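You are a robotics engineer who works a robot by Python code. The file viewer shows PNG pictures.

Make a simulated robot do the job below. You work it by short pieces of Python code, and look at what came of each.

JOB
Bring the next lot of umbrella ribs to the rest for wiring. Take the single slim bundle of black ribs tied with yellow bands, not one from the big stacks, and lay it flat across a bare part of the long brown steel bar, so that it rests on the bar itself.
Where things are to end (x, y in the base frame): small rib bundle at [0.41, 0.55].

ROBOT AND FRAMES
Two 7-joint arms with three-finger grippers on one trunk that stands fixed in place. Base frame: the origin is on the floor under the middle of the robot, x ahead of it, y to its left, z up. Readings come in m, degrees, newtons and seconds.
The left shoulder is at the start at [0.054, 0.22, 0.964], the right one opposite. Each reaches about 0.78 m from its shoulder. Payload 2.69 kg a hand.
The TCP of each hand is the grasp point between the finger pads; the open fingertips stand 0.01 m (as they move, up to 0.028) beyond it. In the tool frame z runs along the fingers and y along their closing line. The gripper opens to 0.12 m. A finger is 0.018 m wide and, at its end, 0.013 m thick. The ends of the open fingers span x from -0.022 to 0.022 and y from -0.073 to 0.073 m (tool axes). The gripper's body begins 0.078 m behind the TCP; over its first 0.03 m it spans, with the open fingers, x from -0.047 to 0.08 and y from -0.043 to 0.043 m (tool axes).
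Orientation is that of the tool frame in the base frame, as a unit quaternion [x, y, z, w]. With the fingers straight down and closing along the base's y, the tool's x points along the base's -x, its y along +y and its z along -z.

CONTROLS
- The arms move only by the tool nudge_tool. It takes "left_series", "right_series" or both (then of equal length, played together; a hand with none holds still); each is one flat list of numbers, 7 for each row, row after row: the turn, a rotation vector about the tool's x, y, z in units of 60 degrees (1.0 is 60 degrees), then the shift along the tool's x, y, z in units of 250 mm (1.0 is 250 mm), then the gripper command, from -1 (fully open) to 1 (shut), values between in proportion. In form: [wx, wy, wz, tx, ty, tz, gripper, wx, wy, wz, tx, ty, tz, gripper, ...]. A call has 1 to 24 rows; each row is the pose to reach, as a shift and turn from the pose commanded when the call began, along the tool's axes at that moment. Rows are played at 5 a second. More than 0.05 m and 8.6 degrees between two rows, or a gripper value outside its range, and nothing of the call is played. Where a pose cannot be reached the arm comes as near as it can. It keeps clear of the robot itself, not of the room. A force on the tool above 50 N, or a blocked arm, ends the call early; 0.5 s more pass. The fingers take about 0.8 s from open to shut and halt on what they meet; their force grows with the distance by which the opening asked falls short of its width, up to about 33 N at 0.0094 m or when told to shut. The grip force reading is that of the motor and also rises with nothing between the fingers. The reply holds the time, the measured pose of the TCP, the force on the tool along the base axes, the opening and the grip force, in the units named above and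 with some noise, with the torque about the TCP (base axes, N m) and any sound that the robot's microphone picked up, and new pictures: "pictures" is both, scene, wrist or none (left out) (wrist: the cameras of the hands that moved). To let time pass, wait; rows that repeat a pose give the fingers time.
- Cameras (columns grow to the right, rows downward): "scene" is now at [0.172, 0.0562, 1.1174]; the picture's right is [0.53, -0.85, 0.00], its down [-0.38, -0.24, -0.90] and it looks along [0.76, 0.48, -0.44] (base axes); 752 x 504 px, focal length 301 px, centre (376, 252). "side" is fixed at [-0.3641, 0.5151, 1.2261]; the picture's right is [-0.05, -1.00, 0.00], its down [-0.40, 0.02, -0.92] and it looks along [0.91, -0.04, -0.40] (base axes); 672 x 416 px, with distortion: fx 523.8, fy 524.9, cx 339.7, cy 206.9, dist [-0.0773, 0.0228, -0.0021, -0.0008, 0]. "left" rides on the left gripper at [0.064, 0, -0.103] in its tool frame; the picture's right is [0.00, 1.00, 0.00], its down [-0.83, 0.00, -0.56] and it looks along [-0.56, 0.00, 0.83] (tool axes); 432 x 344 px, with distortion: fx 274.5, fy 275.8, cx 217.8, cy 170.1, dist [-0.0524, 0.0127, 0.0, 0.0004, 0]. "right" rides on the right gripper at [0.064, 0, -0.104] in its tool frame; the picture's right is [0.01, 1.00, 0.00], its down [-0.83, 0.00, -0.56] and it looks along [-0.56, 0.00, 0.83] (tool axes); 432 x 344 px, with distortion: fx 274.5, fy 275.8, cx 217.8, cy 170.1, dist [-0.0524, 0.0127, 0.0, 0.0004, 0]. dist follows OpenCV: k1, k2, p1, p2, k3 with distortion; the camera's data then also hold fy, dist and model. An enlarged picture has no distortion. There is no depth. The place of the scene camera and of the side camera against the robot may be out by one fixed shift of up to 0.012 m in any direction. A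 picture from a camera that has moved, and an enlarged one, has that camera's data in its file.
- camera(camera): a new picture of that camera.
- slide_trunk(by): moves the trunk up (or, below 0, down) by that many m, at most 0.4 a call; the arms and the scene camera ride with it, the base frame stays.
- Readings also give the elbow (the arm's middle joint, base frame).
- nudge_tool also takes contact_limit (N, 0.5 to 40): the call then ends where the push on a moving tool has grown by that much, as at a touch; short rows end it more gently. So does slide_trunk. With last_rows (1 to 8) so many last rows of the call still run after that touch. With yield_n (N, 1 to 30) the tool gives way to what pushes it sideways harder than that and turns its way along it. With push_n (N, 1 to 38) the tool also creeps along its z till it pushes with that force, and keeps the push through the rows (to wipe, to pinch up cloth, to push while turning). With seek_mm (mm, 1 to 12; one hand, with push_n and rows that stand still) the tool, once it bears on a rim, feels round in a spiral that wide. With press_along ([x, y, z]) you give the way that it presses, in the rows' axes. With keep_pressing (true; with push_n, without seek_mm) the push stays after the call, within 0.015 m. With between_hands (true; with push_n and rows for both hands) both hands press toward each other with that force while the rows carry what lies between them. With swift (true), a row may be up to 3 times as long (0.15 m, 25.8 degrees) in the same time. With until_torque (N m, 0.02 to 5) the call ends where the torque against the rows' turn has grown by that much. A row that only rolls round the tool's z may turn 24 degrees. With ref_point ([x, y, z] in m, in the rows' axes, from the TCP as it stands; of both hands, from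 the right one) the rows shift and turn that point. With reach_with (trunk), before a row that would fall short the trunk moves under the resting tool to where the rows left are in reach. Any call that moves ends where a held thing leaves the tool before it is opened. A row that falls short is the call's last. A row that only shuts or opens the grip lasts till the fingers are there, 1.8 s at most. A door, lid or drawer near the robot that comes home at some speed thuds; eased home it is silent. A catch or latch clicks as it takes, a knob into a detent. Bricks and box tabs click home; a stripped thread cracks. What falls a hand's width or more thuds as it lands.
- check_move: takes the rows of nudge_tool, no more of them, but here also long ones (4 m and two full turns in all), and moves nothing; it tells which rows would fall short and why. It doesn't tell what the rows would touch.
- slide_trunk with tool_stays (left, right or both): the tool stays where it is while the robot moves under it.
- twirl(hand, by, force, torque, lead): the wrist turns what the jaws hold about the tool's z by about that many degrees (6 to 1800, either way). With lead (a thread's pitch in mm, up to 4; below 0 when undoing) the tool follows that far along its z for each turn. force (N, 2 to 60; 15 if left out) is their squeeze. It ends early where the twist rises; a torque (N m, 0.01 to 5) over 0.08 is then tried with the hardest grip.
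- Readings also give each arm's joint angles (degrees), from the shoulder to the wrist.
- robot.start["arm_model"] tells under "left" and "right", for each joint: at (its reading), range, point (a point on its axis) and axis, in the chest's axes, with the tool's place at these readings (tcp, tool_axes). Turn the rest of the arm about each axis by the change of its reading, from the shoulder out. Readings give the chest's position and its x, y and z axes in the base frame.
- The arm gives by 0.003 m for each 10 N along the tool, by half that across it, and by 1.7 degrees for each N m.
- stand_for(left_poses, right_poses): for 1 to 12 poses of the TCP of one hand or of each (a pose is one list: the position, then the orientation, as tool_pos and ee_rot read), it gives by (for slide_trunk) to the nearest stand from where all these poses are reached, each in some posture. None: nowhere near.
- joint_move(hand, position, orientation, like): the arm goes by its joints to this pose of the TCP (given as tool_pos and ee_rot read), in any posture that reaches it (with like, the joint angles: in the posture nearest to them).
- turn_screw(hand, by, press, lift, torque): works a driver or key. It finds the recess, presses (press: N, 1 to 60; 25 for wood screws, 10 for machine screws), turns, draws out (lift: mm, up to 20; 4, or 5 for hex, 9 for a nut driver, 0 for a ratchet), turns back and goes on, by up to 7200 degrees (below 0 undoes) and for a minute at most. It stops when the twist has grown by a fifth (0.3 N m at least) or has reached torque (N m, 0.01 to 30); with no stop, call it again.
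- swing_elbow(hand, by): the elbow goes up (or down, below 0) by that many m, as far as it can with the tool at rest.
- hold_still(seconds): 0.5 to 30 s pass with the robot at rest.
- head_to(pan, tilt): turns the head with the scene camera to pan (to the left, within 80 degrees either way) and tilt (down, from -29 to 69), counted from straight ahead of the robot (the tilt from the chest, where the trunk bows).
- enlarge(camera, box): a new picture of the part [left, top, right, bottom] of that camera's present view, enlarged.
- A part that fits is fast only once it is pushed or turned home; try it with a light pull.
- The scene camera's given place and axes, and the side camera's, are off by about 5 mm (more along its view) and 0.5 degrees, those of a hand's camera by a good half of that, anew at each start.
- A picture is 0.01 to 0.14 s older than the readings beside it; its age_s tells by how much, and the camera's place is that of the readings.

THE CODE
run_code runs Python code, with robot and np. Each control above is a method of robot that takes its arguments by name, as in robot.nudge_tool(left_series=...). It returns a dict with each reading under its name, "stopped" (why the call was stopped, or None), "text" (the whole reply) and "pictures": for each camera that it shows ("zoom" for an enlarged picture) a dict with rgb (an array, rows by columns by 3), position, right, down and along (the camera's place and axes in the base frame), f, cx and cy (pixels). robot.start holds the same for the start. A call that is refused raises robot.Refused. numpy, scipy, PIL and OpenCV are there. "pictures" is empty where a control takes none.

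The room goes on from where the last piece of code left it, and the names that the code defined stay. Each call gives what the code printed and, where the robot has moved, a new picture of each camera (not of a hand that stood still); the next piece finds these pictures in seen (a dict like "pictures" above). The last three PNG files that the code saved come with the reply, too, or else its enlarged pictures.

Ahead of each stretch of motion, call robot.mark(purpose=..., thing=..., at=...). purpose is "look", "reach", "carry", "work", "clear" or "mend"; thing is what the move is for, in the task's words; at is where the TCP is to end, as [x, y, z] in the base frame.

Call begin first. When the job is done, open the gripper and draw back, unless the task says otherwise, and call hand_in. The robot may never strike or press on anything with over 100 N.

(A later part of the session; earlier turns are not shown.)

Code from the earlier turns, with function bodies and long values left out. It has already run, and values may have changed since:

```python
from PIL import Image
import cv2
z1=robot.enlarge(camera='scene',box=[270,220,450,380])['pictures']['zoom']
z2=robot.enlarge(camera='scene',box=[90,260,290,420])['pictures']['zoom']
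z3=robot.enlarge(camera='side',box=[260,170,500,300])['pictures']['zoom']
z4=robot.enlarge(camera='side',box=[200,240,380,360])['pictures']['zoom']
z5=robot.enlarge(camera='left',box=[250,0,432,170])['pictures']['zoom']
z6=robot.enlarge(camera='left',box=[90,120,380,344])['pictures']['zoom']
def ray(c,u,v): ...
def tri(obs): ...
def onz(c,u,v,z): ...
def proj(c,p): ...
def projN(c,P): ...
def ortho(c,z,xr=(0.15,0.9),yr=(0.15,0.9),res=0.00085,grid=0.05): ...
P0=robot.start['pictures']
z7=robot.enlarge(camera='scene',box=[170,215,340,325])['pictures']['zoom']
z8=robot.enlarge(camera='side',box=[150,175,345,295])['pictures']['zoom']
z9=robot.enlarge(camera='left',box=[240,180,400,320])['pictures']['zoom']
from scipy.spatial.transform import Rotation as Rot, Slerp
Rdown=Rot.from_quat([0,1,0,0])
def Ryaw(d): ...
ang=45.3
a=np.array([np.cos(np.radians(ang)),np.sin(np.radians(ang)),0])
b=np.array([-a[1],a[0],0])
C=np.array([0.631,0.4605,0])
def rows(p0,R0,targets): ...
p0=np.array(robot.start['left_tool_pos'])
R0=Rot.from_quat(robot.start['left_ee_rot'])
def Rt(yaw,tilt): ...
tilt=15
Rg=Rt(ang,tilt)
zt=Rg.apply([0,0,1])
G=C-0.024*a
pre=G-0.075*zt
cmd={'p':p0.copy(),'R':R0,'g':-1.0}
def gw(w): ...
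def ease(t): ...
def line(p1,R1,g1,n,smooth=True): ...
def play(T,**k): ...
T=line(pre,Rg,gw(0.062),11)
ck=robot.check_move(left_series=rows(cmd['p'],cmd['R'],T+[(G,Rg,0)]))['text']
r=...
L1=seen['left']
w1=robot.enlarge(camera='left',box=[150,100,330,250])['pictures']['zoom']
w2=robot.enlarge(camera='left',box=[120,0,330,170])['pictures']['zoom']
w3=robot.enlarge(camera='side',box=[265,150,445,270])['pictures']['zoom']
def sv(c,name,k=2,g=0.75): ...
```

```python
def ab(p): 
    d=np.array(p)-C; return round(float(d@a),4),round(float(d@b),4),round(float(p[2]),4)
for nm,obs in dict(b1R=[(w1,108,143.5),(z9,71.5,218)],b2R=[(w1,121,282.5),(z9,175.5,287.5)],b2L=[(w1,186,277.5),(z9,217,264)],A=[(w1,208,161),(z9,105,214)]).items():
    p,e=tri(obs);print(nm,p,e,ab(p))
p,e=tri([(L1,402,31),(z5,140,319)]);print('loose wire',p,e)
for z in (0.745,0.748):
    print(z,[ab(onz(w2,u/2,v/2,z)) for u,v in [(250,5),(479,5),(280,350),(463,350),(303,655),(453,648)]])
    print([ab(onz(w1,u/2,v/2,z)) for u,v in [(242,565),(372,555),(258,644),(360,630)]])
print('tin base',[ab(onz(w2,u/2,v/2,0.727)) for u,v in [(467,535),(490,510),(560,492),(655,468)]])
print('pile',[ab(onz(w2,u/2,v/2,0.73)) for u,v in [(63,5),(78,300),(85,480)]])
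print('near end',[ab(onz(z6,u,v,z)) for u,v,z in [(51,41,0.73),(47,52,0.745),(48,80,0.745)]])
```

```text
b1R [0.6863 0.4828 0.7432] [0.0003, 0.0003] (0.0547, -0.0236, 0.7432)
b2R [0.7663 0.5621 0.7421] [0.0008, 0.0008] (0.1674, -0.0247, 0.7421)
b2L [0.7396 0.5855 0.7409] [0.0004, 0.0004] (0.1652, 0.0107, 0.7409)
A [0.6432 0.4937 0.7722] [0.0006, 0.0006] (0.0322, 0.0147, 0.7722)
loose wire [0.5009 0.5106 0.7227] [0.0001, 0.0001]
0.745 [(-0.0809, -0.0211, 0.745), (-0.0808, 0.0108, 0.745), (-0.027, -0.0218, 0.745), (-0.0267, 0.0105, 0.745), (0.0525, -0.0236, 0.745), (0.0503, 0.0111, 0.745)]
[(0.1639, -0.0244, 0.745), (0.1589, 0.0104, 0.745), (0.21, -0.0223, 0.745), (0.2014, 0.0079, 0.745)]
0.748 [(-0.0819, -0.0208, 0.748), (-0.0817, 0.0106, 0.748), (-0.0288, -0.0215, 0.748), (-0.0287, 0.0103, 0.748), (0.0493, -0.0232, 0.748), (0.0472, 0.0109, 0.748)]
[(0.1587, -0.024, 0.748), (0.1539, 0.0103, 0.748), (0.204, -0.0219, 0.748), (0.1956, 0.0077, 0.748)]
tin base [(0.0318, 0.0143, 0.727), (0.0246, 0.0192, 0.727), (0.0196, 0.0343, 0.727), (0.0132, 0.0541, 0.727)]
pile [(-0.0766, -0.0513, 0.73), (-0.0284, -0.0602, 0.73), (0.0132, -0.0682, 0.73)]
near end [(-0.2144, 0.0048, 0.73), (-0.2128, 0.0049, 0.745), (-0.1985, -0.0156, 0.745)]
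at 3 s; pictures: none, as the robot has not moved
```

```python
from scipy.optimize import least_squares
L0=P0['left']
def kind(c):
    p=c['position']
    return 0 if abs(p[0]-0.172)<0.01 and abs(p[1]-0.056)<0.01 else (1 if p[0]<-0.2 else 2)
pts=dict(
TFR=[(z2,561,146),(z4,424,78),(z5,206,276)],TNR=[(z2,559,173),(z4,461,95),(z5,177,245)],BNR=[(z2,567,214),(z4,462,152),(z5,157,218)],
TFL=[(z2,148,203),(z4,90,269)],TNL=[(z2,128,235),(z4,127,293)],BNL=[(z2,152,282),(z4,133,357)],
w1R=[(z2,510,129),(z4,366,78)],w1L=[(z2,233,152),(z4,130,185)],w2R=[(z2,450,256),(z4,490,179),(z5,181,68)],w2L=[(z2,120,309),(z4,257,326)],
tipR=[(z2,373,137),(z4,252,125)],lw=[(z2,646,162),(z5,140,319),(L1,402,31)],
b1R=[(z1,316,158),(z3,212,156),(w1,108,143.5),(z9,71.5,218)],b2R=[(z1,302,99),(z3,116,118),(w1,121,282.5),(z9,175.5,287.5)],b2L=[(z1,263,104),(w1,186,277.5)],
A=[(z7,686,231),(z8,627,127),(z9,105,214),(w1,208,161)],
f1=[(w3,381,160),(w2,81,307)],f2=[(w3,404,171),(w2,72,245)])
names=list(pts);X0=np.array([tri(pts[n])[0] for n in names])
pm=np.array(r['left_tool_pos']);Rm=Rot.from_quat(r['left_ee_rot'])
def adj(c,x):
    k=kind(c);e=x[6*k:6*k+6];M=np.stack([c['right'],c['down'],c['along']],1)
    M2=M@Rot.from_rotvec(e[3:]).as_matrix();d=dict(c)
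    d.update(position=c['position']+M@e[:3]+(x[18:21] if k<2 else 0),right=M2[:,0],down=M2[:,1],along=M2[:,2]);return d
sig=np.array([.004,.004,.006,.007,.007,.007]*2+[.002,.002,.003,.004,.004,.004]+[.005]*3)
def res(x):
    X=x[21:].reshape(-1,3);o=list(x[:21]/sig)
    for n,P in zip(names,X):
        for c,u,v in pts[n]:
            uu,vv=projN(adj(c,x),P);s=max(0.8,c['f']/600)*(3 if n=='A' else 1);o+=[(uu-u)/s,(vv-v)/s]
    F=[Rm.inv().apply(X[names.index(n)]-pm) for n in ('f1','f2')]
    o+=[(F[0][0]+F[1][0])/0.001]+[(f[1]+0.0316)/0.001 for f in F]+[(f[2]-0.025)/0.002 for f in F]
    return np.array(o)
S=least_squares(res,np.r_[np.zeros(21),X0.ravel()],loss='soft_l1');xb=S.x
cov=np.linalg.inv(S.jac.T@S.jac);sd=np.sqrt(np.diag(cov))[21:].reshape(-1,3)
print(S.cost,xb[:21].round(4))
XB=dict(zip(names,xb[21:].reshape(-1,3)))
for n,s in zip(names,sd): print(n,XB[n].round(4),s.round(4))
print([Rm.inv().apply(XB[n]-pm).round(4) for n in ('f1','f2')])
```

```text
5.806547953671572 [ 0.0004 -0.0002  0.005   0.003  -0.0023 -0.0045 -0.0014  0.0004 -0.0002
 -0.     -0.0037  0.0038  0.0018 -0.0005  0.0012  0.0006  0.0014  0.0026
  0.0025  0.0034 -0.0015]
TFR [0.4544 0.5296 0.7577] [0.0013 0.0013 0.0025]
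TNR [0.4389 0.5128 0.7549] [0.0012 0.0013 0.0026]
BNR [0.4371 0.5114 0.7238] [0.0012 0.0012 0.0026]
TFL [0.292  0.6761 0.7606] [0.0019 0.0026 0.0032]
TNL [0.2755 0.6576 0.7588] [0.0019 0.0024 0.0031]
BNL [0.2759 0.6581 0.7245] [0.002  0.0025 0.0033]
w1R [0.4416 0.5602 0.7663] [0.0017 0.0019 0.0025]
w1L [0.3339 0.6635 0.7751] [0.0018 0.0024 0.0029]
w2R [0.3619 0.4997 0.7551] [0.001  0.0011 0.0023]
w2L [0.2514 0.6001 0.7572] [0.0018 0.0022 0.003 ]
tipR [0.3873 0.6132 0.7727] [0.0017 0.0021 0.0026]
lw [0.4999 0.5121 0.7231] [0.001  0.0008 0.0019]
b1R [0.6849 0.4844 0.7426] [0.0016 0.0013 0.0022]
b2R [0.7642 0.563  0.7419] [0.0021 0.0018 0.0023]
b2L [0.7335 0.5817 0.7444] [0.0105 0.0112 0.009 ]
A [0.6415 0.495  0.7723] [0.0024 0.0022 0.003 ]
f1 [0.6346 0.4196 0.8094] [0.0011 0.0008 0.0016]
f2 [0.6216 0.4069 0.8053] [0.001  0.0008 0.0017]
[array([-0.0092, -0.032 ,  0.0249]), array([ 0.0093, -0.0317,  0.0242])]
at 3 s; pictures: none, as the robot has not moved
```

```python
A_=lambda c: adj(c,xb)
print([ab(onz(A_(w2),u/2,v/2,0.7425)) for u,v in [(250,5),(479,5),(280,350),(463,350),(303,655),(453,648)]])
print('far',[ab(onz(A_(w1),u/2,v/2,0.741)) for u,v in [(258,644),(360,630)]])
print('near',[ab(onz(A_(z6),u,v,z)) for u,v,z in [(51,41,0.726),(47,52,0.741),(48,80,0.741)]])
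print('tin base',[ab(onz(A_(w2),u/2,v/2,0.7235)) for u,v in [(467,535),(490,510),(560,492),(655,468)]])
G=C-0.021*a-0.0045*b;G[2]=0.7585
off=pm-cmd['p'];print('offset',off)
cmd['p']=pm.copy()
T=line(G,Rg,cmd['g'],10)
ck=robot.check_move(left_series=rows(cmd['p'],cmd['R'],T))['text'];print(ck,G)
if 'every row' in ck:
    robot.mark(purpose='reach',thing='slim bundle of black ribs tied with yellow bands',at=G.tolist())
    r=play(T,contact_limit=6)
```

```text
[(-0.0801, -0.0191, 0.7425), (-0.0799, 0.0131, 0.7425), (-0.0258, -0.0198, 0.7425), (-0.0255, 0.0128, 0.7425), (0.0542, -0.0216, 0.7425), (0.0522, 0.0134, 0.7425)]
far [(0.2156, -0.0207, 0.741), (0.2072, 0.01, 0.741)]
near [(-0.2127, 0.0049, 0.726), (-0.211, 0.0049, 0.741), (-0.1966, -0.0159, 0.741)]
tin base [(0.0342, 0.0167, 0.7235), (0.027, 0.0216, 0.7235), (0.022, 0.0369, 0.7235), (0.0155, 0.057, 0.7235)]
offset [ 0.00053537  0.00145682 -0.00334444]
every row is in reach [0.61942731 0.44240793 0.7585    ]
time_s: 6.4
left_tool_pos: [0.6179, 0.4422, 0.7601]
left_ee_rot: [-0.382, 0.915, 0.052, 0.121]
left_force: [-1.2, 0.3, 0.8]
left_ft_torque: [-0.01, 0.0, 0.0]
left_gripper_width: 0.0632
left_grasp_force: 0.0
left_joint angles: [126.9, 6.3, -57.3, 31.6, 52.3, -66.9, 13.8]
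left_elbow: [0.3402, 0.2771, 0.9969]
right_tool_pos: [0.4059, 0.0044, 0.9845]
right_ee_rot: [0.0, 1.0, 0.0, 0.0]
right_force: [0.6, 0.1, -0.3]
right_ft_torque: [0.02, -0.03, -0.01]
right_gripper_width: 0.1201
right_grasp_force: 0.1
right_joint angles: [156.9, 7.3, 82.2, 73.8, 128.3, 98.7, -113.2]
right_elbow: [0.2828, -0.2306, 1.1489]
left joints allow a turn about the tool's z of: [190.0, -160.0]
trunk travel left (down, up): [-0.336, 0.102]
chest position: [0.0356, 0.0, 0.9731]
chest axes: [[0.8883, 0.0, -0.4593], [0.0, 1.0, 0.0], [0.4593, 0.0, 0.8883]]
head pan, tilt: [32.1, 26.3]
at 6 s; pictures: scene, left, side
```

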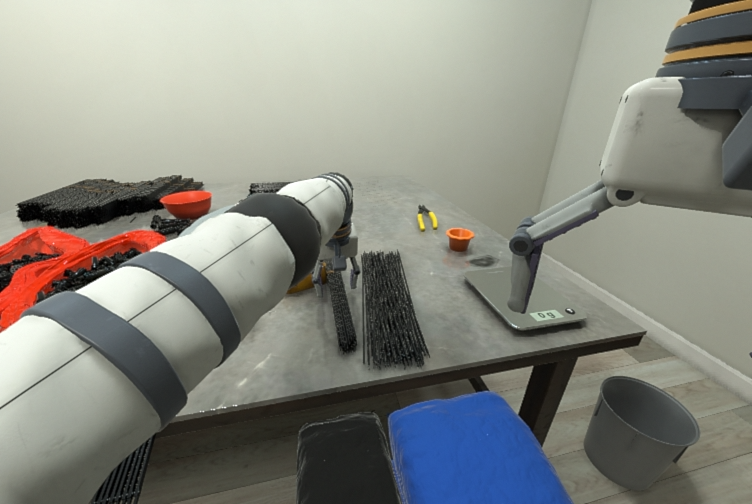

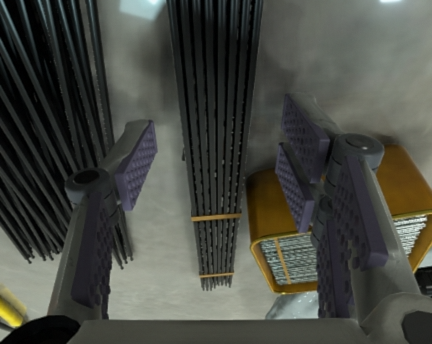

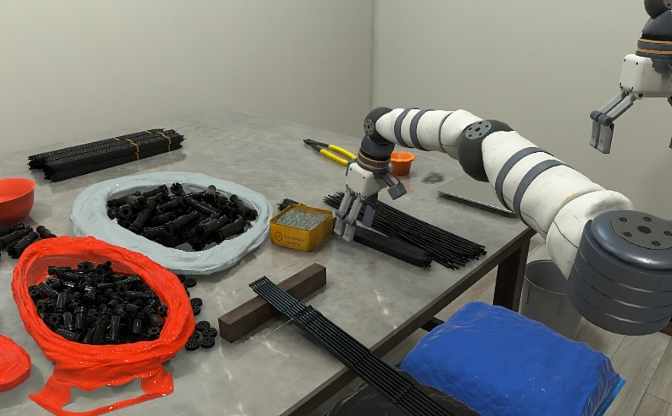

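```python
L2=seen['left']
w4=robot.enlarge(camera='side',box=[300,195,412,265])['pictures']['zoom']
w5=robot.enlarge(camera='left',box=[120,70,340,300])['pictures']['zoom']
w6=robot.enlarge(camera='scene',box=[280,240,405,324])['pictures']['zoom']
sv(w4,'o1.png',1);sv(w5,'o2.png');sv(w6,'o3.png',1)
```

```text
at 6 s; pictures: o1.png, o2.png, o3.png
```

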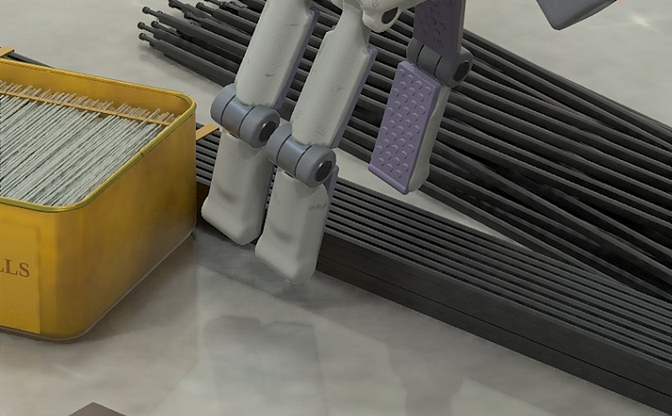

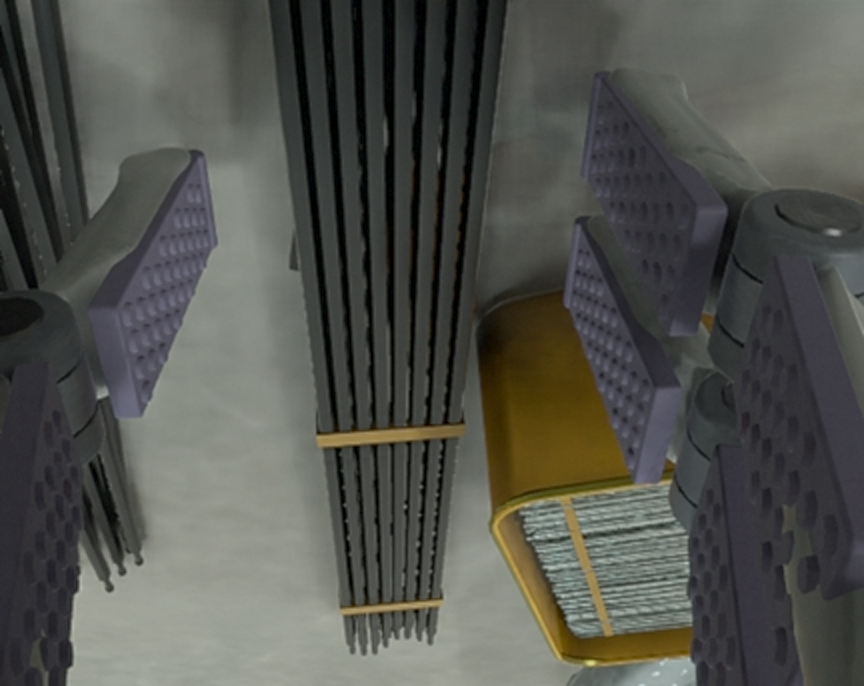

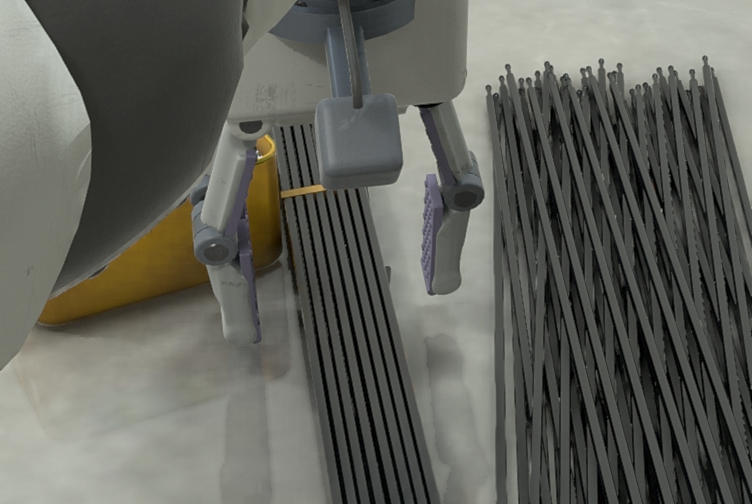

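```python
robot.mark(purpose='reach',thing='slim bundle of black ribs tied with yellow bands',at=(G+[0,0,-0.0015]).tolist())
G2=cmd['p']+[0,0,-0.0015]
r=play([(G2,Rg,g) for g in (0.2,0.4,0.6,1.0)])
```

```text
time_s: 8.2
left_tool_pos: [0.6193, 0.4414, 0.7579]
left_ee_rot: [-0.382, 0.915, 0.051, 0.121]
left_force: [-0.2, -0.5, 0.2]
left_mean force: [0.43, -0.15, -0.03]
left_ft_torque: [0.1, -0.12, 0.01]
left_gripper_width: 0.0352
left_grasp_force: 32.5
left_joint angles: [126.7, 6.3, -57.1, 31.7, 52.4, -66.6, 13.8]
left_elbow: [0.3372, 0.2777, 0.9941]
right_tool_pos: [0.4058, 0.0043, 0.9844]
right_ee_rot: [0.0, 1.0, 0.0, 0.0]
right_force: [0.1, -0.3, -0.3]
right_mean force: [-0.03, -0.06, 0.17]
right_ft_torque: [-0.01, 0.02, 0.01]
right_gripper_width: 0.1201
right_grasp_force: 0.0
right_joint angles: [156.9, 7.3, 82.2, 73.8, 128.3, 98.8, -113.2]
right_elbow: [0.2818, -0.2267, 1.1468]
left joints allow a turn about the tool's z of: [190.0, -160.0]
trunk travel left (down, up): [-0.336, 0.102]
chest position: [0.0356, 0.0, 0.9731]
chest axes: [[0.8883, 0.0, -0.4593], [0.0, 1.0, 0.0], [0.4593, 0.0, 0.8883]]
head pan, tilt: [32.1, 26.3]
at 8 s; pictures: scene, left, side
```

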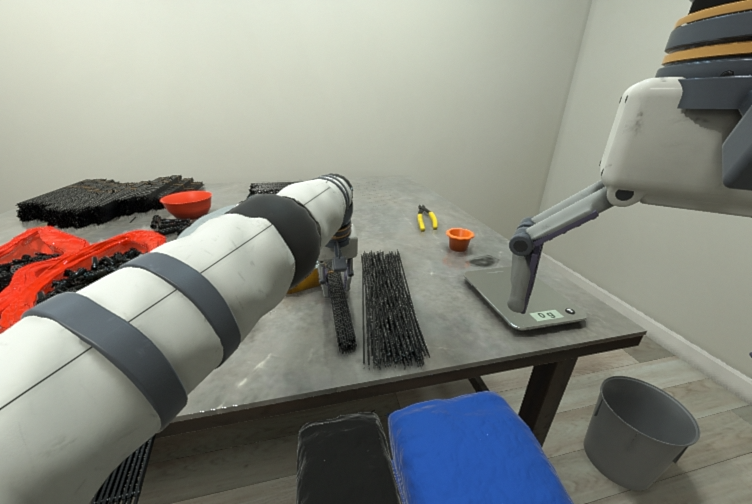

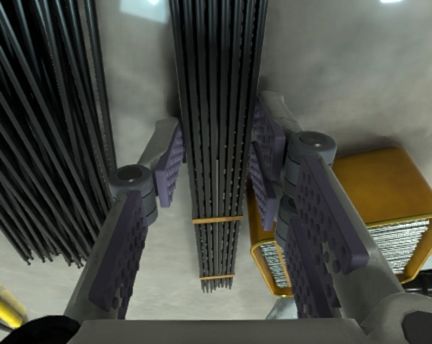

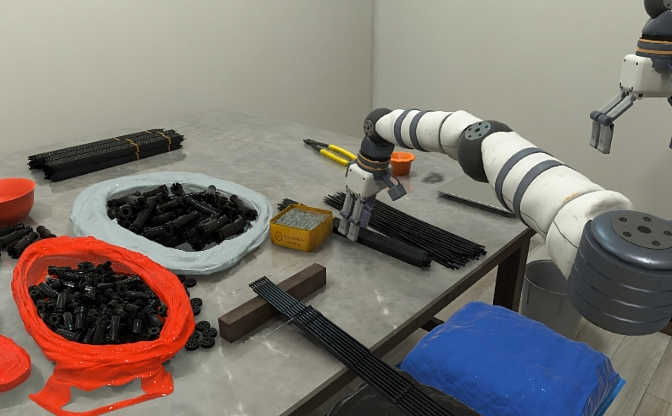

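```python
L3=seen['left'];rg=r
up=cmd['p']+np.array([0,0,0.088])-0.028*a-0.004*b
T=line(up,Rg,1.0,8)
ck=robot.check_move(left_series=rows(cmd['p'],cmd['R'],T))['text'];print(ck)
if 'every row' in ck:
    robot.mark(purpose='carry',thing='slim bundle of black ribs tied with yellow bands',at=up.tolist())
    r=play(T)
```

```text
every row is in reach
time_s: 10.3
left_tool_pos: [0.6004, 0.4175, 0.845]
left_ee_rot: [-0.383, 0.915, 0.048, 0.118]
left_force: [0.4, -0.9, -3.4]
left_ft_torque: [-0.08, 0.06, -0.02]
left_gripper_width: 0.0352
left_grasp_force: 32.7
left_joint angles: [138.1, -1.4, -61.5, 43.9, 53.4, -72.7, 9.6]
left_elbow: [0.331, 0.2387, 1.0578]
right_tool_pos: [0.4061, 0.0045, 0.9843]
right_ee_rot: [0.0, 1.0, 0.0, -0.001]
right_force: [0.1, -0.1, 0.6]
right_ft_torque: [0.0, 0.02, -0.04]
right_gripper_width: 0.1201
right_grasp_force: 0.0
right_joint angles: [156.7, 7.3, 82.2, 73.9, 128.2, 98.6, -113.2]
right_elbow: [0.2782, -0.2285, 1.1473]
left joints allow a turn about the tool's z of: [190.0, -160.0]
trunk travel left (down, up): [-0.336, 0.102]
chest position: [0.0356, 0.0004, 0.9739]
chest axes: [[0.8889, -0.0001, -0.4582], [0.0, 1.0, -0.0001], [0.4582, 0.0001, 0.8889]]
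head pan, tilt: [32.1, 26.3]
at 10 s; pictures: scene, left, side
```

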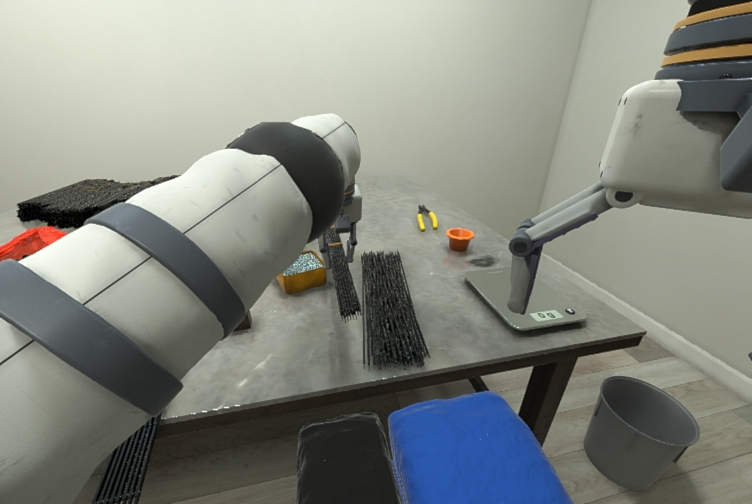

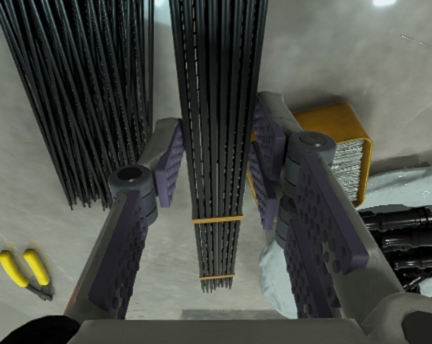

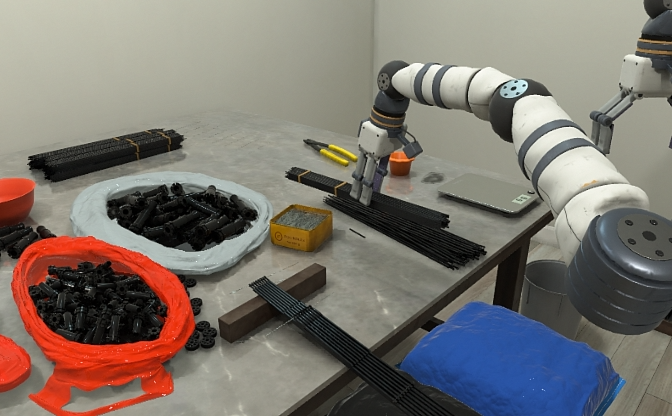

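```python
ft=[(r['left_force'],r['left_ft_torque'])]
ER=(XB['TFR']+XB['TNR'])/2;EL=(XB['TFL']+XB['TNL'])/2
sdir=ER-EL;sdir[2]=0;sdir/=np.linalg.norm(sdir);ndir=np.array([-sdir[1],sdir[0],0])
print(ER,EL,sdir,ndir)
yawp=45.3
ap=np.array([np.cos(np.radians(yawp)),np.sin(np.radians(yawp)),0])
Cp=ER-0.038*sdir
hov=Cp-0.024*ap;hov[2]=0.817
Rp=Rt(yawp,15.4)
n=12;sl=Slerp([0,1],Rot.concatenate([cmd['R'],Rp]));T=[]
for i in range(1,n+1):
    s=ease(min(1,i/(n-1)));p=cmd['p']+(hov-cmd['p'])*s
    p[2]=cmd['p'][2]+(hov[2]-cmd['p'][2])*ease(np.clip((i-6)/(n-6),0,1))
    T.append((p,sl(s),1.0))
ck=robot.check_move(left_series=rows(cmd['p'],cmd['R'],T+[(hov-[0,0,0.03],Rp,1)]))['text'];print(ck,Cp,hov)
if 'every row' in ck:
    robot.mark(purpose='carry',thing='slim bundle of black ribs tied with yellow bands',at=[hov[0],hov[1],0.792])
    r=play(T)
```

```text
[0.4466441  0.52122055 0.75631423] [0.28377613 0.6668729  0.75968212] [ 0.74540417 -0.6666128   0.        ] [0.6666128  0.74540417 0.        ]
every row is in reach [0.41831874 0.54655183 0.75631423] [0.40143727 0.52949265 0.817     ]
time_s: 13.0
left_tool_pos: [0.4003, 0.5269, 0.8175]
left_ee_rot: [-0.383, 0.914, 0.049, 0.124]
left_force: [-0.5, 0.3, -3.3]
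left_ft_torque: [-0.08, 0.07, 0.0]
left_gripper_width: 0.0349
left_grasp_force: 32.4
left_joint angles: [157.5, 1.4, -60.5, 98.0, 59.2, -49.2, -38.1]
left_elbow: [0.2849, 0.251, 1.141]
right_tool_pos: [0.4061, 0.0045, 0.9844]
right_ee_rot: [0.0, 1.0, 0.0, -0.001]
right_force: [0.2, 0.3, -0.9]
right_ft_torque: [-0.03, 0.0, -0.01]
right_gripper_width: 0.1201
right_grasp_force: 0.1
right_joint angles: [156.8, 7.3, 82.2, 73.9, 128.3, 98.7, -113.2]
right_elbow: [0.2782, -0.2285, 1.1473]
left joints allow a turn about the tool's z of: [150.0, -220.0]
trunk travel left (down, up): [-0.336, 0.102]
chest position: [0.0357, 0.0005, 0.9735]
chest axes: [[0.8885, -0.0001, -0.4588], [0.0, 1.0, -0.0002], [0.4588, 0.0002, 0.8885]]
head pan, tilt: [32.1, 26.3]
at 13 s; pictures: scene, left, side
```

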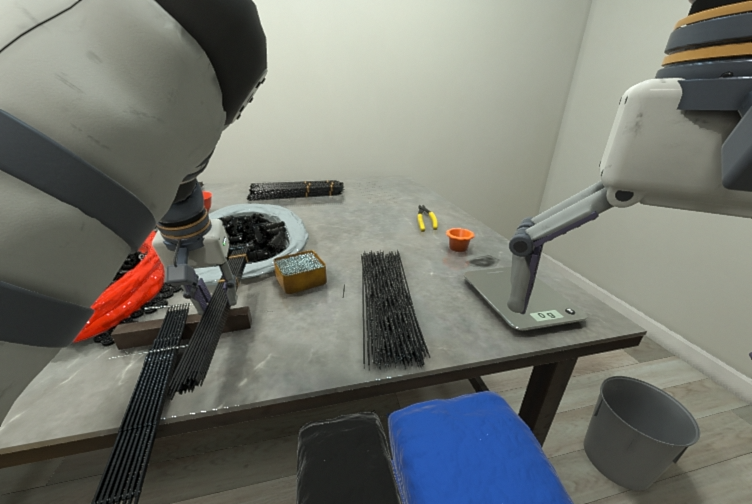

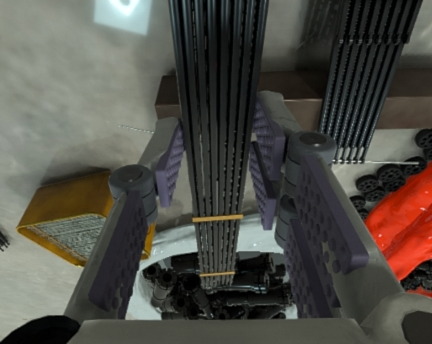

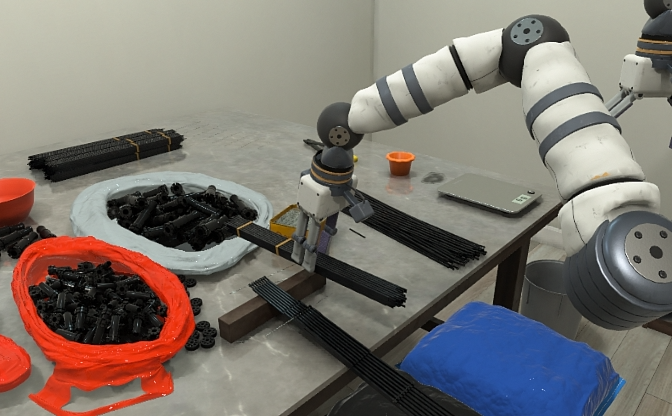

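```python
ft.append((r['left_force'],r['left_ft_torque']));rh=r
e=robot.enlarge(camera='left',box=[140,20,432,230]);v1=e['pictures']['zoom'];print(e['text'])
v2=robot.enlarge(camera='side',box=[215,200,420,327])['pictures']['zoom']
v3=robot.enlarge(camera='scene',box=[100,240,340,400])['pictures']['zoom']
sv(v1,'o1.png');sv(v2,'o2.png',2);sv(v3,'o3.png',2)
```

```text
1.43 times; it has an f, cx and cy of its own
at 13 s; pictures: o1.png, o2.png, o3.png
```

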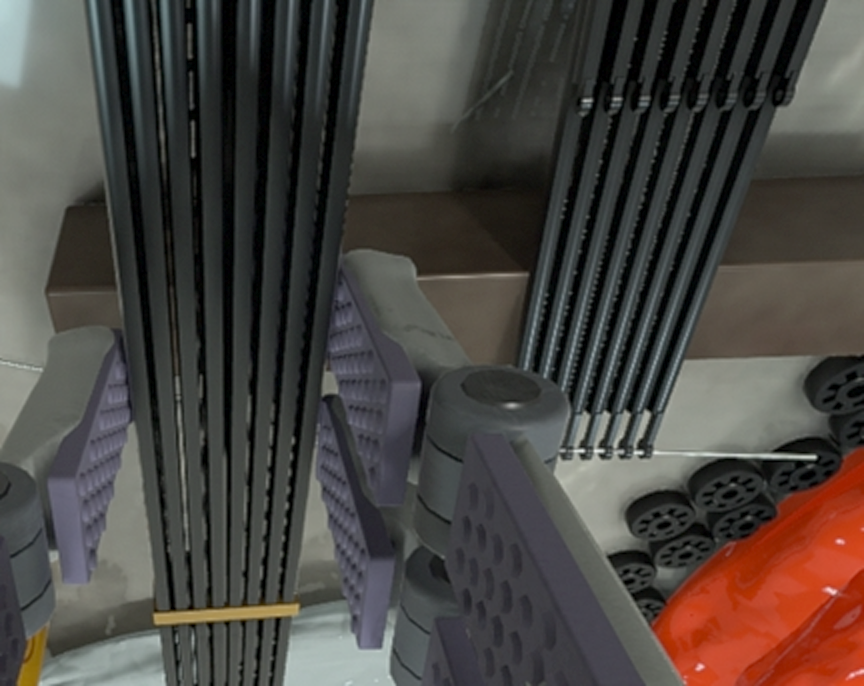

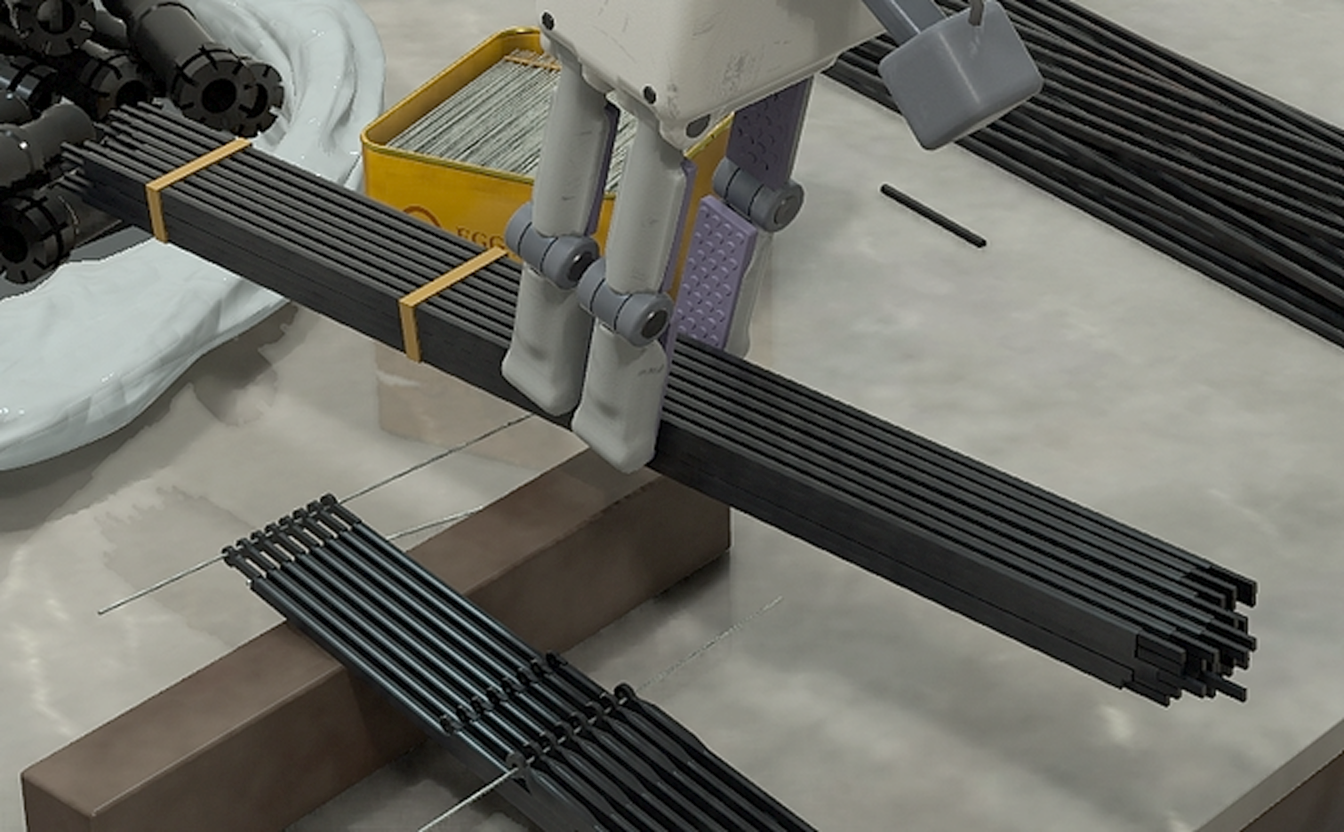

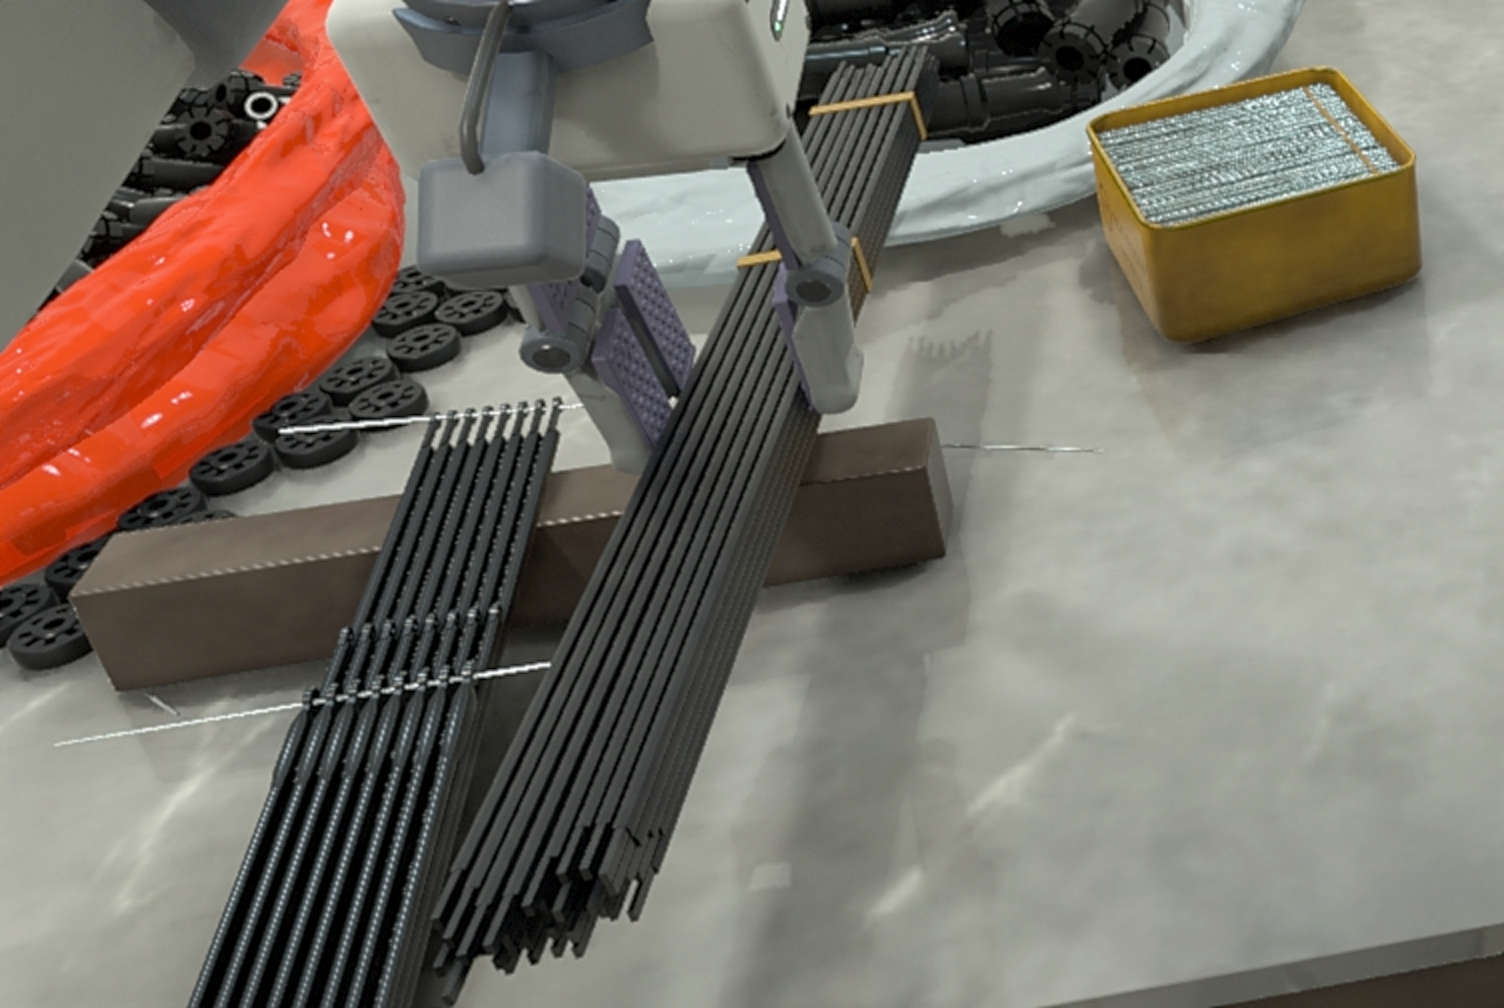

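```python
def sn(p):
    d=np.array(p)-ER;return round(float(d@sdir),4),round(float(d@ndir),4),round(float(p[2]),4)
def triA(obs): return tri([(A_(c),u,v) for c,u,v in obs])
p,e=triA(pts['TNR']+[(v1,24,146.5)]);print('TNR',sn(p),e)
p,e=triA([pts['TNR'][2],(v1,24,146.5)]);print('TNR hand',sn(p),e)
p,e=triA(pts['BNR']+[(v1,33.5,103.5)]);print('BNR',sn(p),e)
p,e=triA(pts['w1L']+[(v1,408.5,228)]);print('w1L',sn(p),e)
print('edges',[sn(onz(A_(v1),u/2,v/2,0.757)) for u,v in [(48,293),(470,274),(800,263),(750,357)]])
ph=np.array(rh['left_tool_pos']);print('tcp',sn(ph))
def rel(p):
    d=np.array(p)-ph;return round(float(d@ap),4),round(float(d@b),4),round(float(p[2]),4)
for nm,obs in dict(b2L=[(v2,76,93),(v3,405.5,55)],b2R=[(v2,124,71),(v3,456.5,48)],b1L=[(v2,203,151),(v3,369,131),(v1,149.5,304.5)],nearR=[(v2,627,292),(v3,304,432)],nearlong=[(v2,622,349),(v3,224,501)],farR=[(v2,76,51),(v3,462,23)]).items():
    p,e=triA(obs);print(nm,rel(p),e)
print('near ends top',[rel(onz(A_(v3),u/2,v/2,0.802)) for u,v in [(440,922),(465,900),(488,925),(510,903),(562,852),(585,848),(608,862)]])
print('near ends top side',[rel(onz(A_(v2),u/2,v/2,0.802)) for u,v in [(1183,652),(1215,652),(1253,640),(1255,583)]])
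print('far ends top',[rel(onz(A_(v3),u/2,v/2,0.801)) for u,v in [(842,60),(870,65),(897,52),(924,46)]])
print(ft)
```

```text
TNR (-0.0, -0.012, 0.7556) [0.0011, 0.0009, 0.0003, 0.001]
TNR hand (-0.0003, -0.0107, 0.7543) [0.0003, 0.0003]
BNR (-0.0008, -0.0133, 0.7234) [0.0007, 0.0004, 0.0003, 0.0004]
w1L (-0.1789, 0.031, 0.775) [0.0001, 0.0001, 0.0001]
edges [(-0.0013, -0.0122, 0.757), (-0.0932, -0.0121, 0.757), (-0.1628, -0.0111, 0.757), (-0.1638, 0.015, 0.757)]
tcp (-0.0383, -0.0267, 0.8175)
b2L (0.1883, 0.0187, 0.798) [0.0003, 0.0003]
b2R (0.1887, -0.0167, 0.7994) [0.0004, 0.0004]
b1L (0.0782, 0.0197, 0.7996) [0.0002, 0.0006, 0.0007]
nearR (-0.1727, -0.0122, 0.8046) [0.0006, 0.0006]
nearlong (-0.1896, 0.0138, 0.7942) [0.0003, 0.0003]
farR (0.2314, -0.0147, 0.8002) [0.0007, 0.0007]
near ends top [(-0.1772, 0.0173, 0.802), (-0.1725, 0.0143, 0.802), (-0.18, 0.0079, 0.802), (-0.1753, 0.0054, 0.802), (-0.1638, -0.0006, 0.802), (-0.1638, -0.0049, 0.802), (-0.1687, -0.0105, 0.802)]
near ends top side [(-0.1755, 0.0177, 0.802), (-0.1807, 0.013, 0.802), (-0.1843, 0.0037, 0.802), (-0.1711, -0.0154, 0.802)]
far ends top [(0.2248, 0.0138, 0.801), (0.2177, 0.0026, 0.801), (0.2277, -0.0055, 0.801), (0.2312, -0.0149, 0.801)]
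[([0.4, -0.9, -3.4], [-0.08, 0.06, -0.02]), ([-0.5, 0.3, -3.3], [-0.08, 0.07, 0.0])]
at 13 s; pictures: none, as the robot has not moved
```

```python
Rp=Rt(yawp,15.9)
d=0.0028*ndir
pA=cmd['p']+d+[0,0,-0.02]
T=line(pA,Rp,1.0,5,smooth=False)
T+=[(pA+[0,0,-dz],Rp,1.0) for dz in (0.002,0.0037,0.005,0.006,0.007,0.008,0.009)]
robot.mark(purpose='carry',thing='slim bundle of black ribs tied with yellow bands',at=(ph+d+[0,0,-0.027]).tolist())
r=play(T,contact_limit=3)
v4=robot.enlarge(camera='side',box=[215,210,420,337])['pictures']['zoom']
v5=robot.enlarge(camera='scene',box=[100,250,340,410])['pictures']['zoom']
sv(v4,'o2.png',2);sv(v5,'o3.png',2)
```

```text
time_s: 15.6
left_tool_pos: [0.402, 0.5303, 0.7944]
left_ee_rot: [-0.383, 0.914, 0.053, 0.126]
left_force: [-0.2, -1.0, -2.0]
left_ft_torque: [-0.03, 0.08, -0.06]
left_gripper_width: 0.0349
left_grasp_force: 32.8
left_joint angles: [155.5, 2.5, -58.6, 98.5, 62.0, -45.9, -40.2]
left_elbow: [0.293, 0.2569, 1.128]
right_tool_pos: [0.4059, 0.0044, 0.9843]
right_ee_rot: [0.0, 1.0, 0.0, -0.001]
right_force: [0.6, 0.7, -0.2]
right_ft_torque: [0.0, 0.02, -0.01]
right_gripper_width: 0.1201
right_grasp_force: 0.1
right_joint angles: [157.0, 7.3, 82.3, 73.7, 128.3, 98.9, -113.2]
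right_elbow: [0.2818, -0.2315, 1.1472]
left joints allow a turn about the tool's z of: [150.0, -220.0]
trunk travel left (down, up): [-0.335, 0.103]
chest position: [0.0365, 0.0007, 0.9717]
chest axes: [[0.8875, 0.0, -0.4609], [0.0, 1.0, -0.0001], [0.4609, 0.0001, 0.8875]]
head pan, tilt: [32.1, 26.3]
stopped in row 10 (left hand): the force on the tool changed by as much as was asked; the commanded pose now lies on the row's line, as far along as the tool got
at 17 s; pictures: scene, left, side, o2.png, o3.png
```

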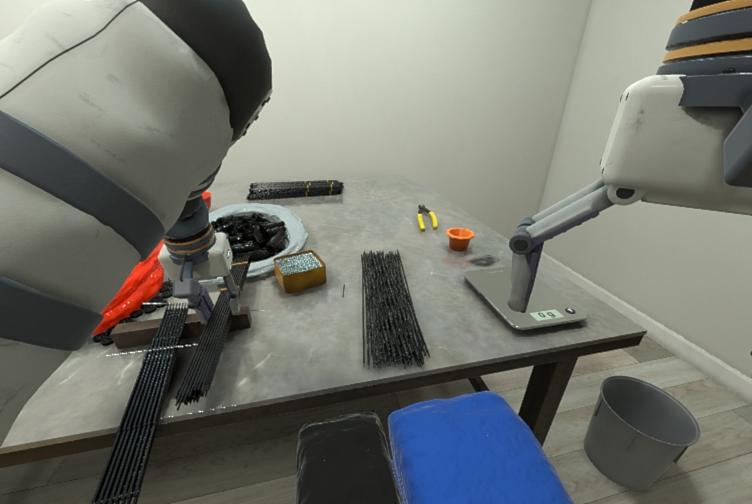

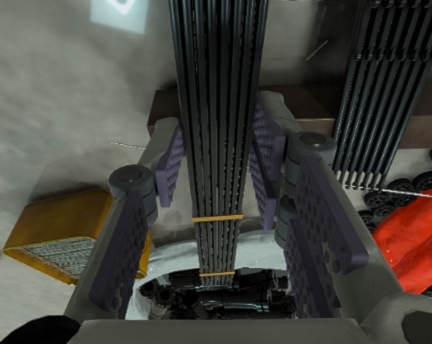

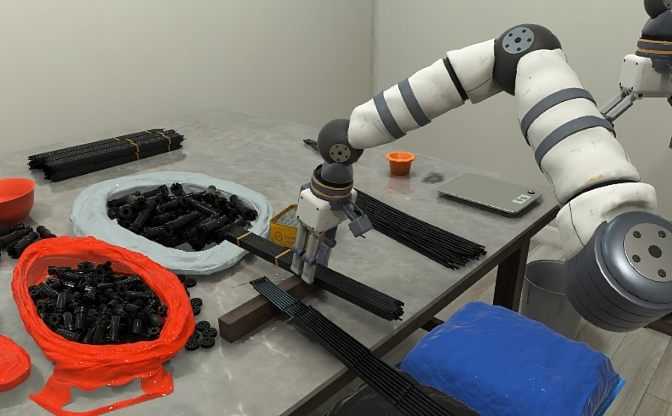

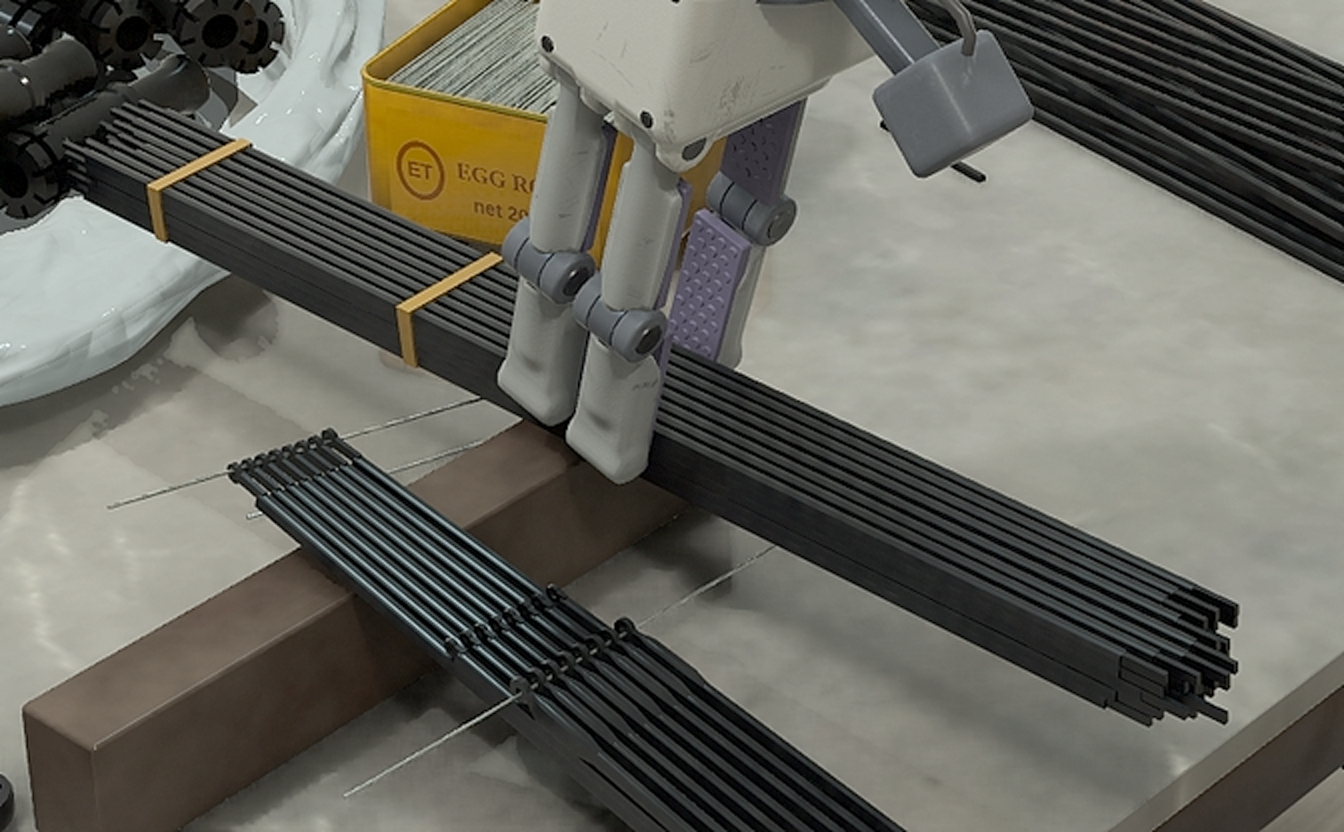

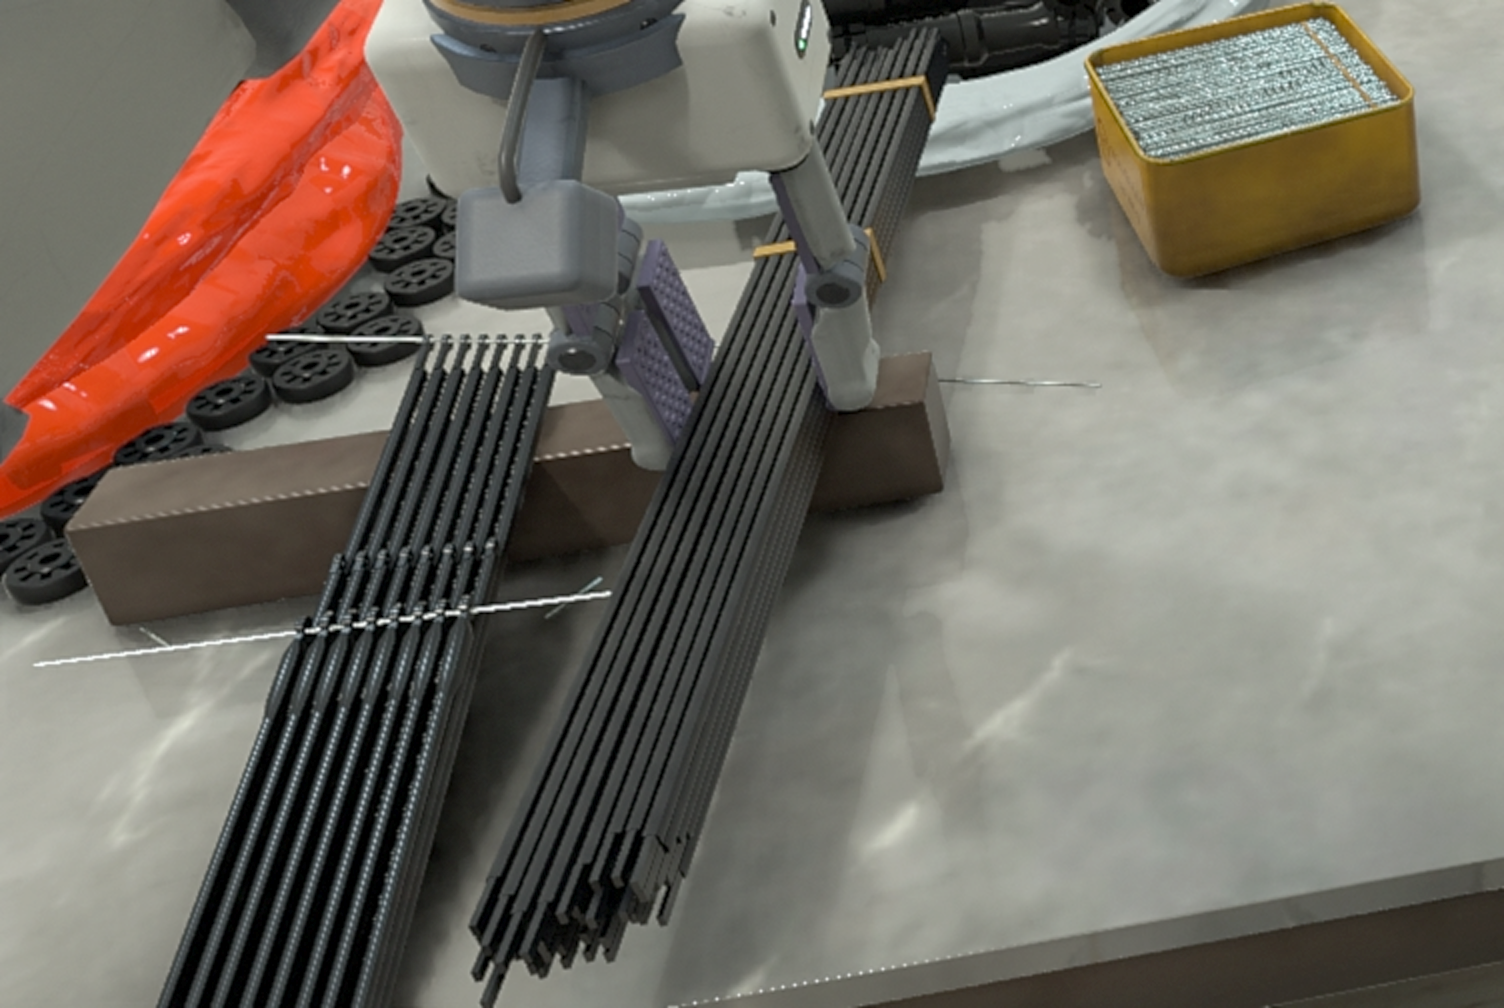

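```python
pc=np.array(r['left_tool_pos']);print(sn(pc))
print('w1L now',sn(triA([(v4,54,254),(v5,134,168.5)])[0]),'tipR now',sn(triA([(v4,164.5,217),(v5,278,168.5)])[0]),'before',sn(XB['tipR']))
print('tin D',sn(triA([(v2,181,70),(v3,545,62.5)])[0]))
cmd['R']=Rp
Z=np.array([0,0,1.])
T=[(pc+sdir*ds+Z*dz,Rp,1.0) for ds,dz in [(0,0.002),(0,0.005),(0,0.008),(0.002,0.011),(0.009,0.012),(0.019,0.012),(0.028,0.011),(0.032,0.009)]]
robot.mark(purpose='mend',thing='slim bundle of black ribs tied with yellow bands',at=T[-1][0].tolist())
r=play(T)
v6=robot.enlarge(camera='side',box=[225,235,365,322])['pictures']['zoom']
v7=robot.enlarge(camera='scene',box=[100,270,280,390])['pictures']['zoom']
v8=robot.enlarge(camera='left',box=[140,20,432,230])['pictures']['zoom']
sv(v6,'o1.png',2);sv(v7,'o2.png',2);sv(v8,'o3.png',2)
```

```text
(-0.0393, -0.023, 0.7944)
w1L now (-0.1769, 0.0288, 0.786) tipR now (-0.1055, 0.0298, 0.7719) before (-0.1055, 0.029, 0.7727)
tin D (0.0464, 0.1762, 0.7727)
time_s: 18.5
left_tool_pos: [0.4276, 0.5095, 0.8019]
left_ee_rot: [-0.383, 0.914, 0.053, 0.127]
left_force: [-1.1, 0.1, -3.9]
left_ft_torque: [-0.07, 0.1, -0.02]
left_gripper_width: 0.0349
left_grasp_force: 31.9
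left_joint angles: [154.6, -1.4, -57.7, 96.4, 60.9, -47.9, -34.0]
left_elbow: [0.2946, 0.236, 1.1284]
right_tool_pos: [0.4061, 0.0046, 0.9843]
right_ee_rot: [0.0, 1.0, 0.0, 0.0]
right_force: [0.3, 0.4, 0.1]
right_ft_torque: [0.0, -0.04, 0.01]
right_gripper_width: 0.1201
right_grasp_force: 0.2
right_joint angles: [157.0, 7.3, 82.3, 73.7, 128.3, 98.9, -113.2]
right_elbow: [0.2818, -0.2315, 1.1472]
left joints allow a turn about the tool's z of: [160.0, -210.0]
trunk travel left (down, up): [-0.335, 0.103]
chest position: [0.0367, 0.0009, 0.9717]
chest axes: [[0.8874, -0.0001, -0.4611], [0.0, 1.0, -0.0003], [0.4611, 0.0002, 0.8874]]
head pan, tilt: [32.1, 26.3]
at 19 s; pictures: scene, left, side, o1.png, o2.png, o3.png
```

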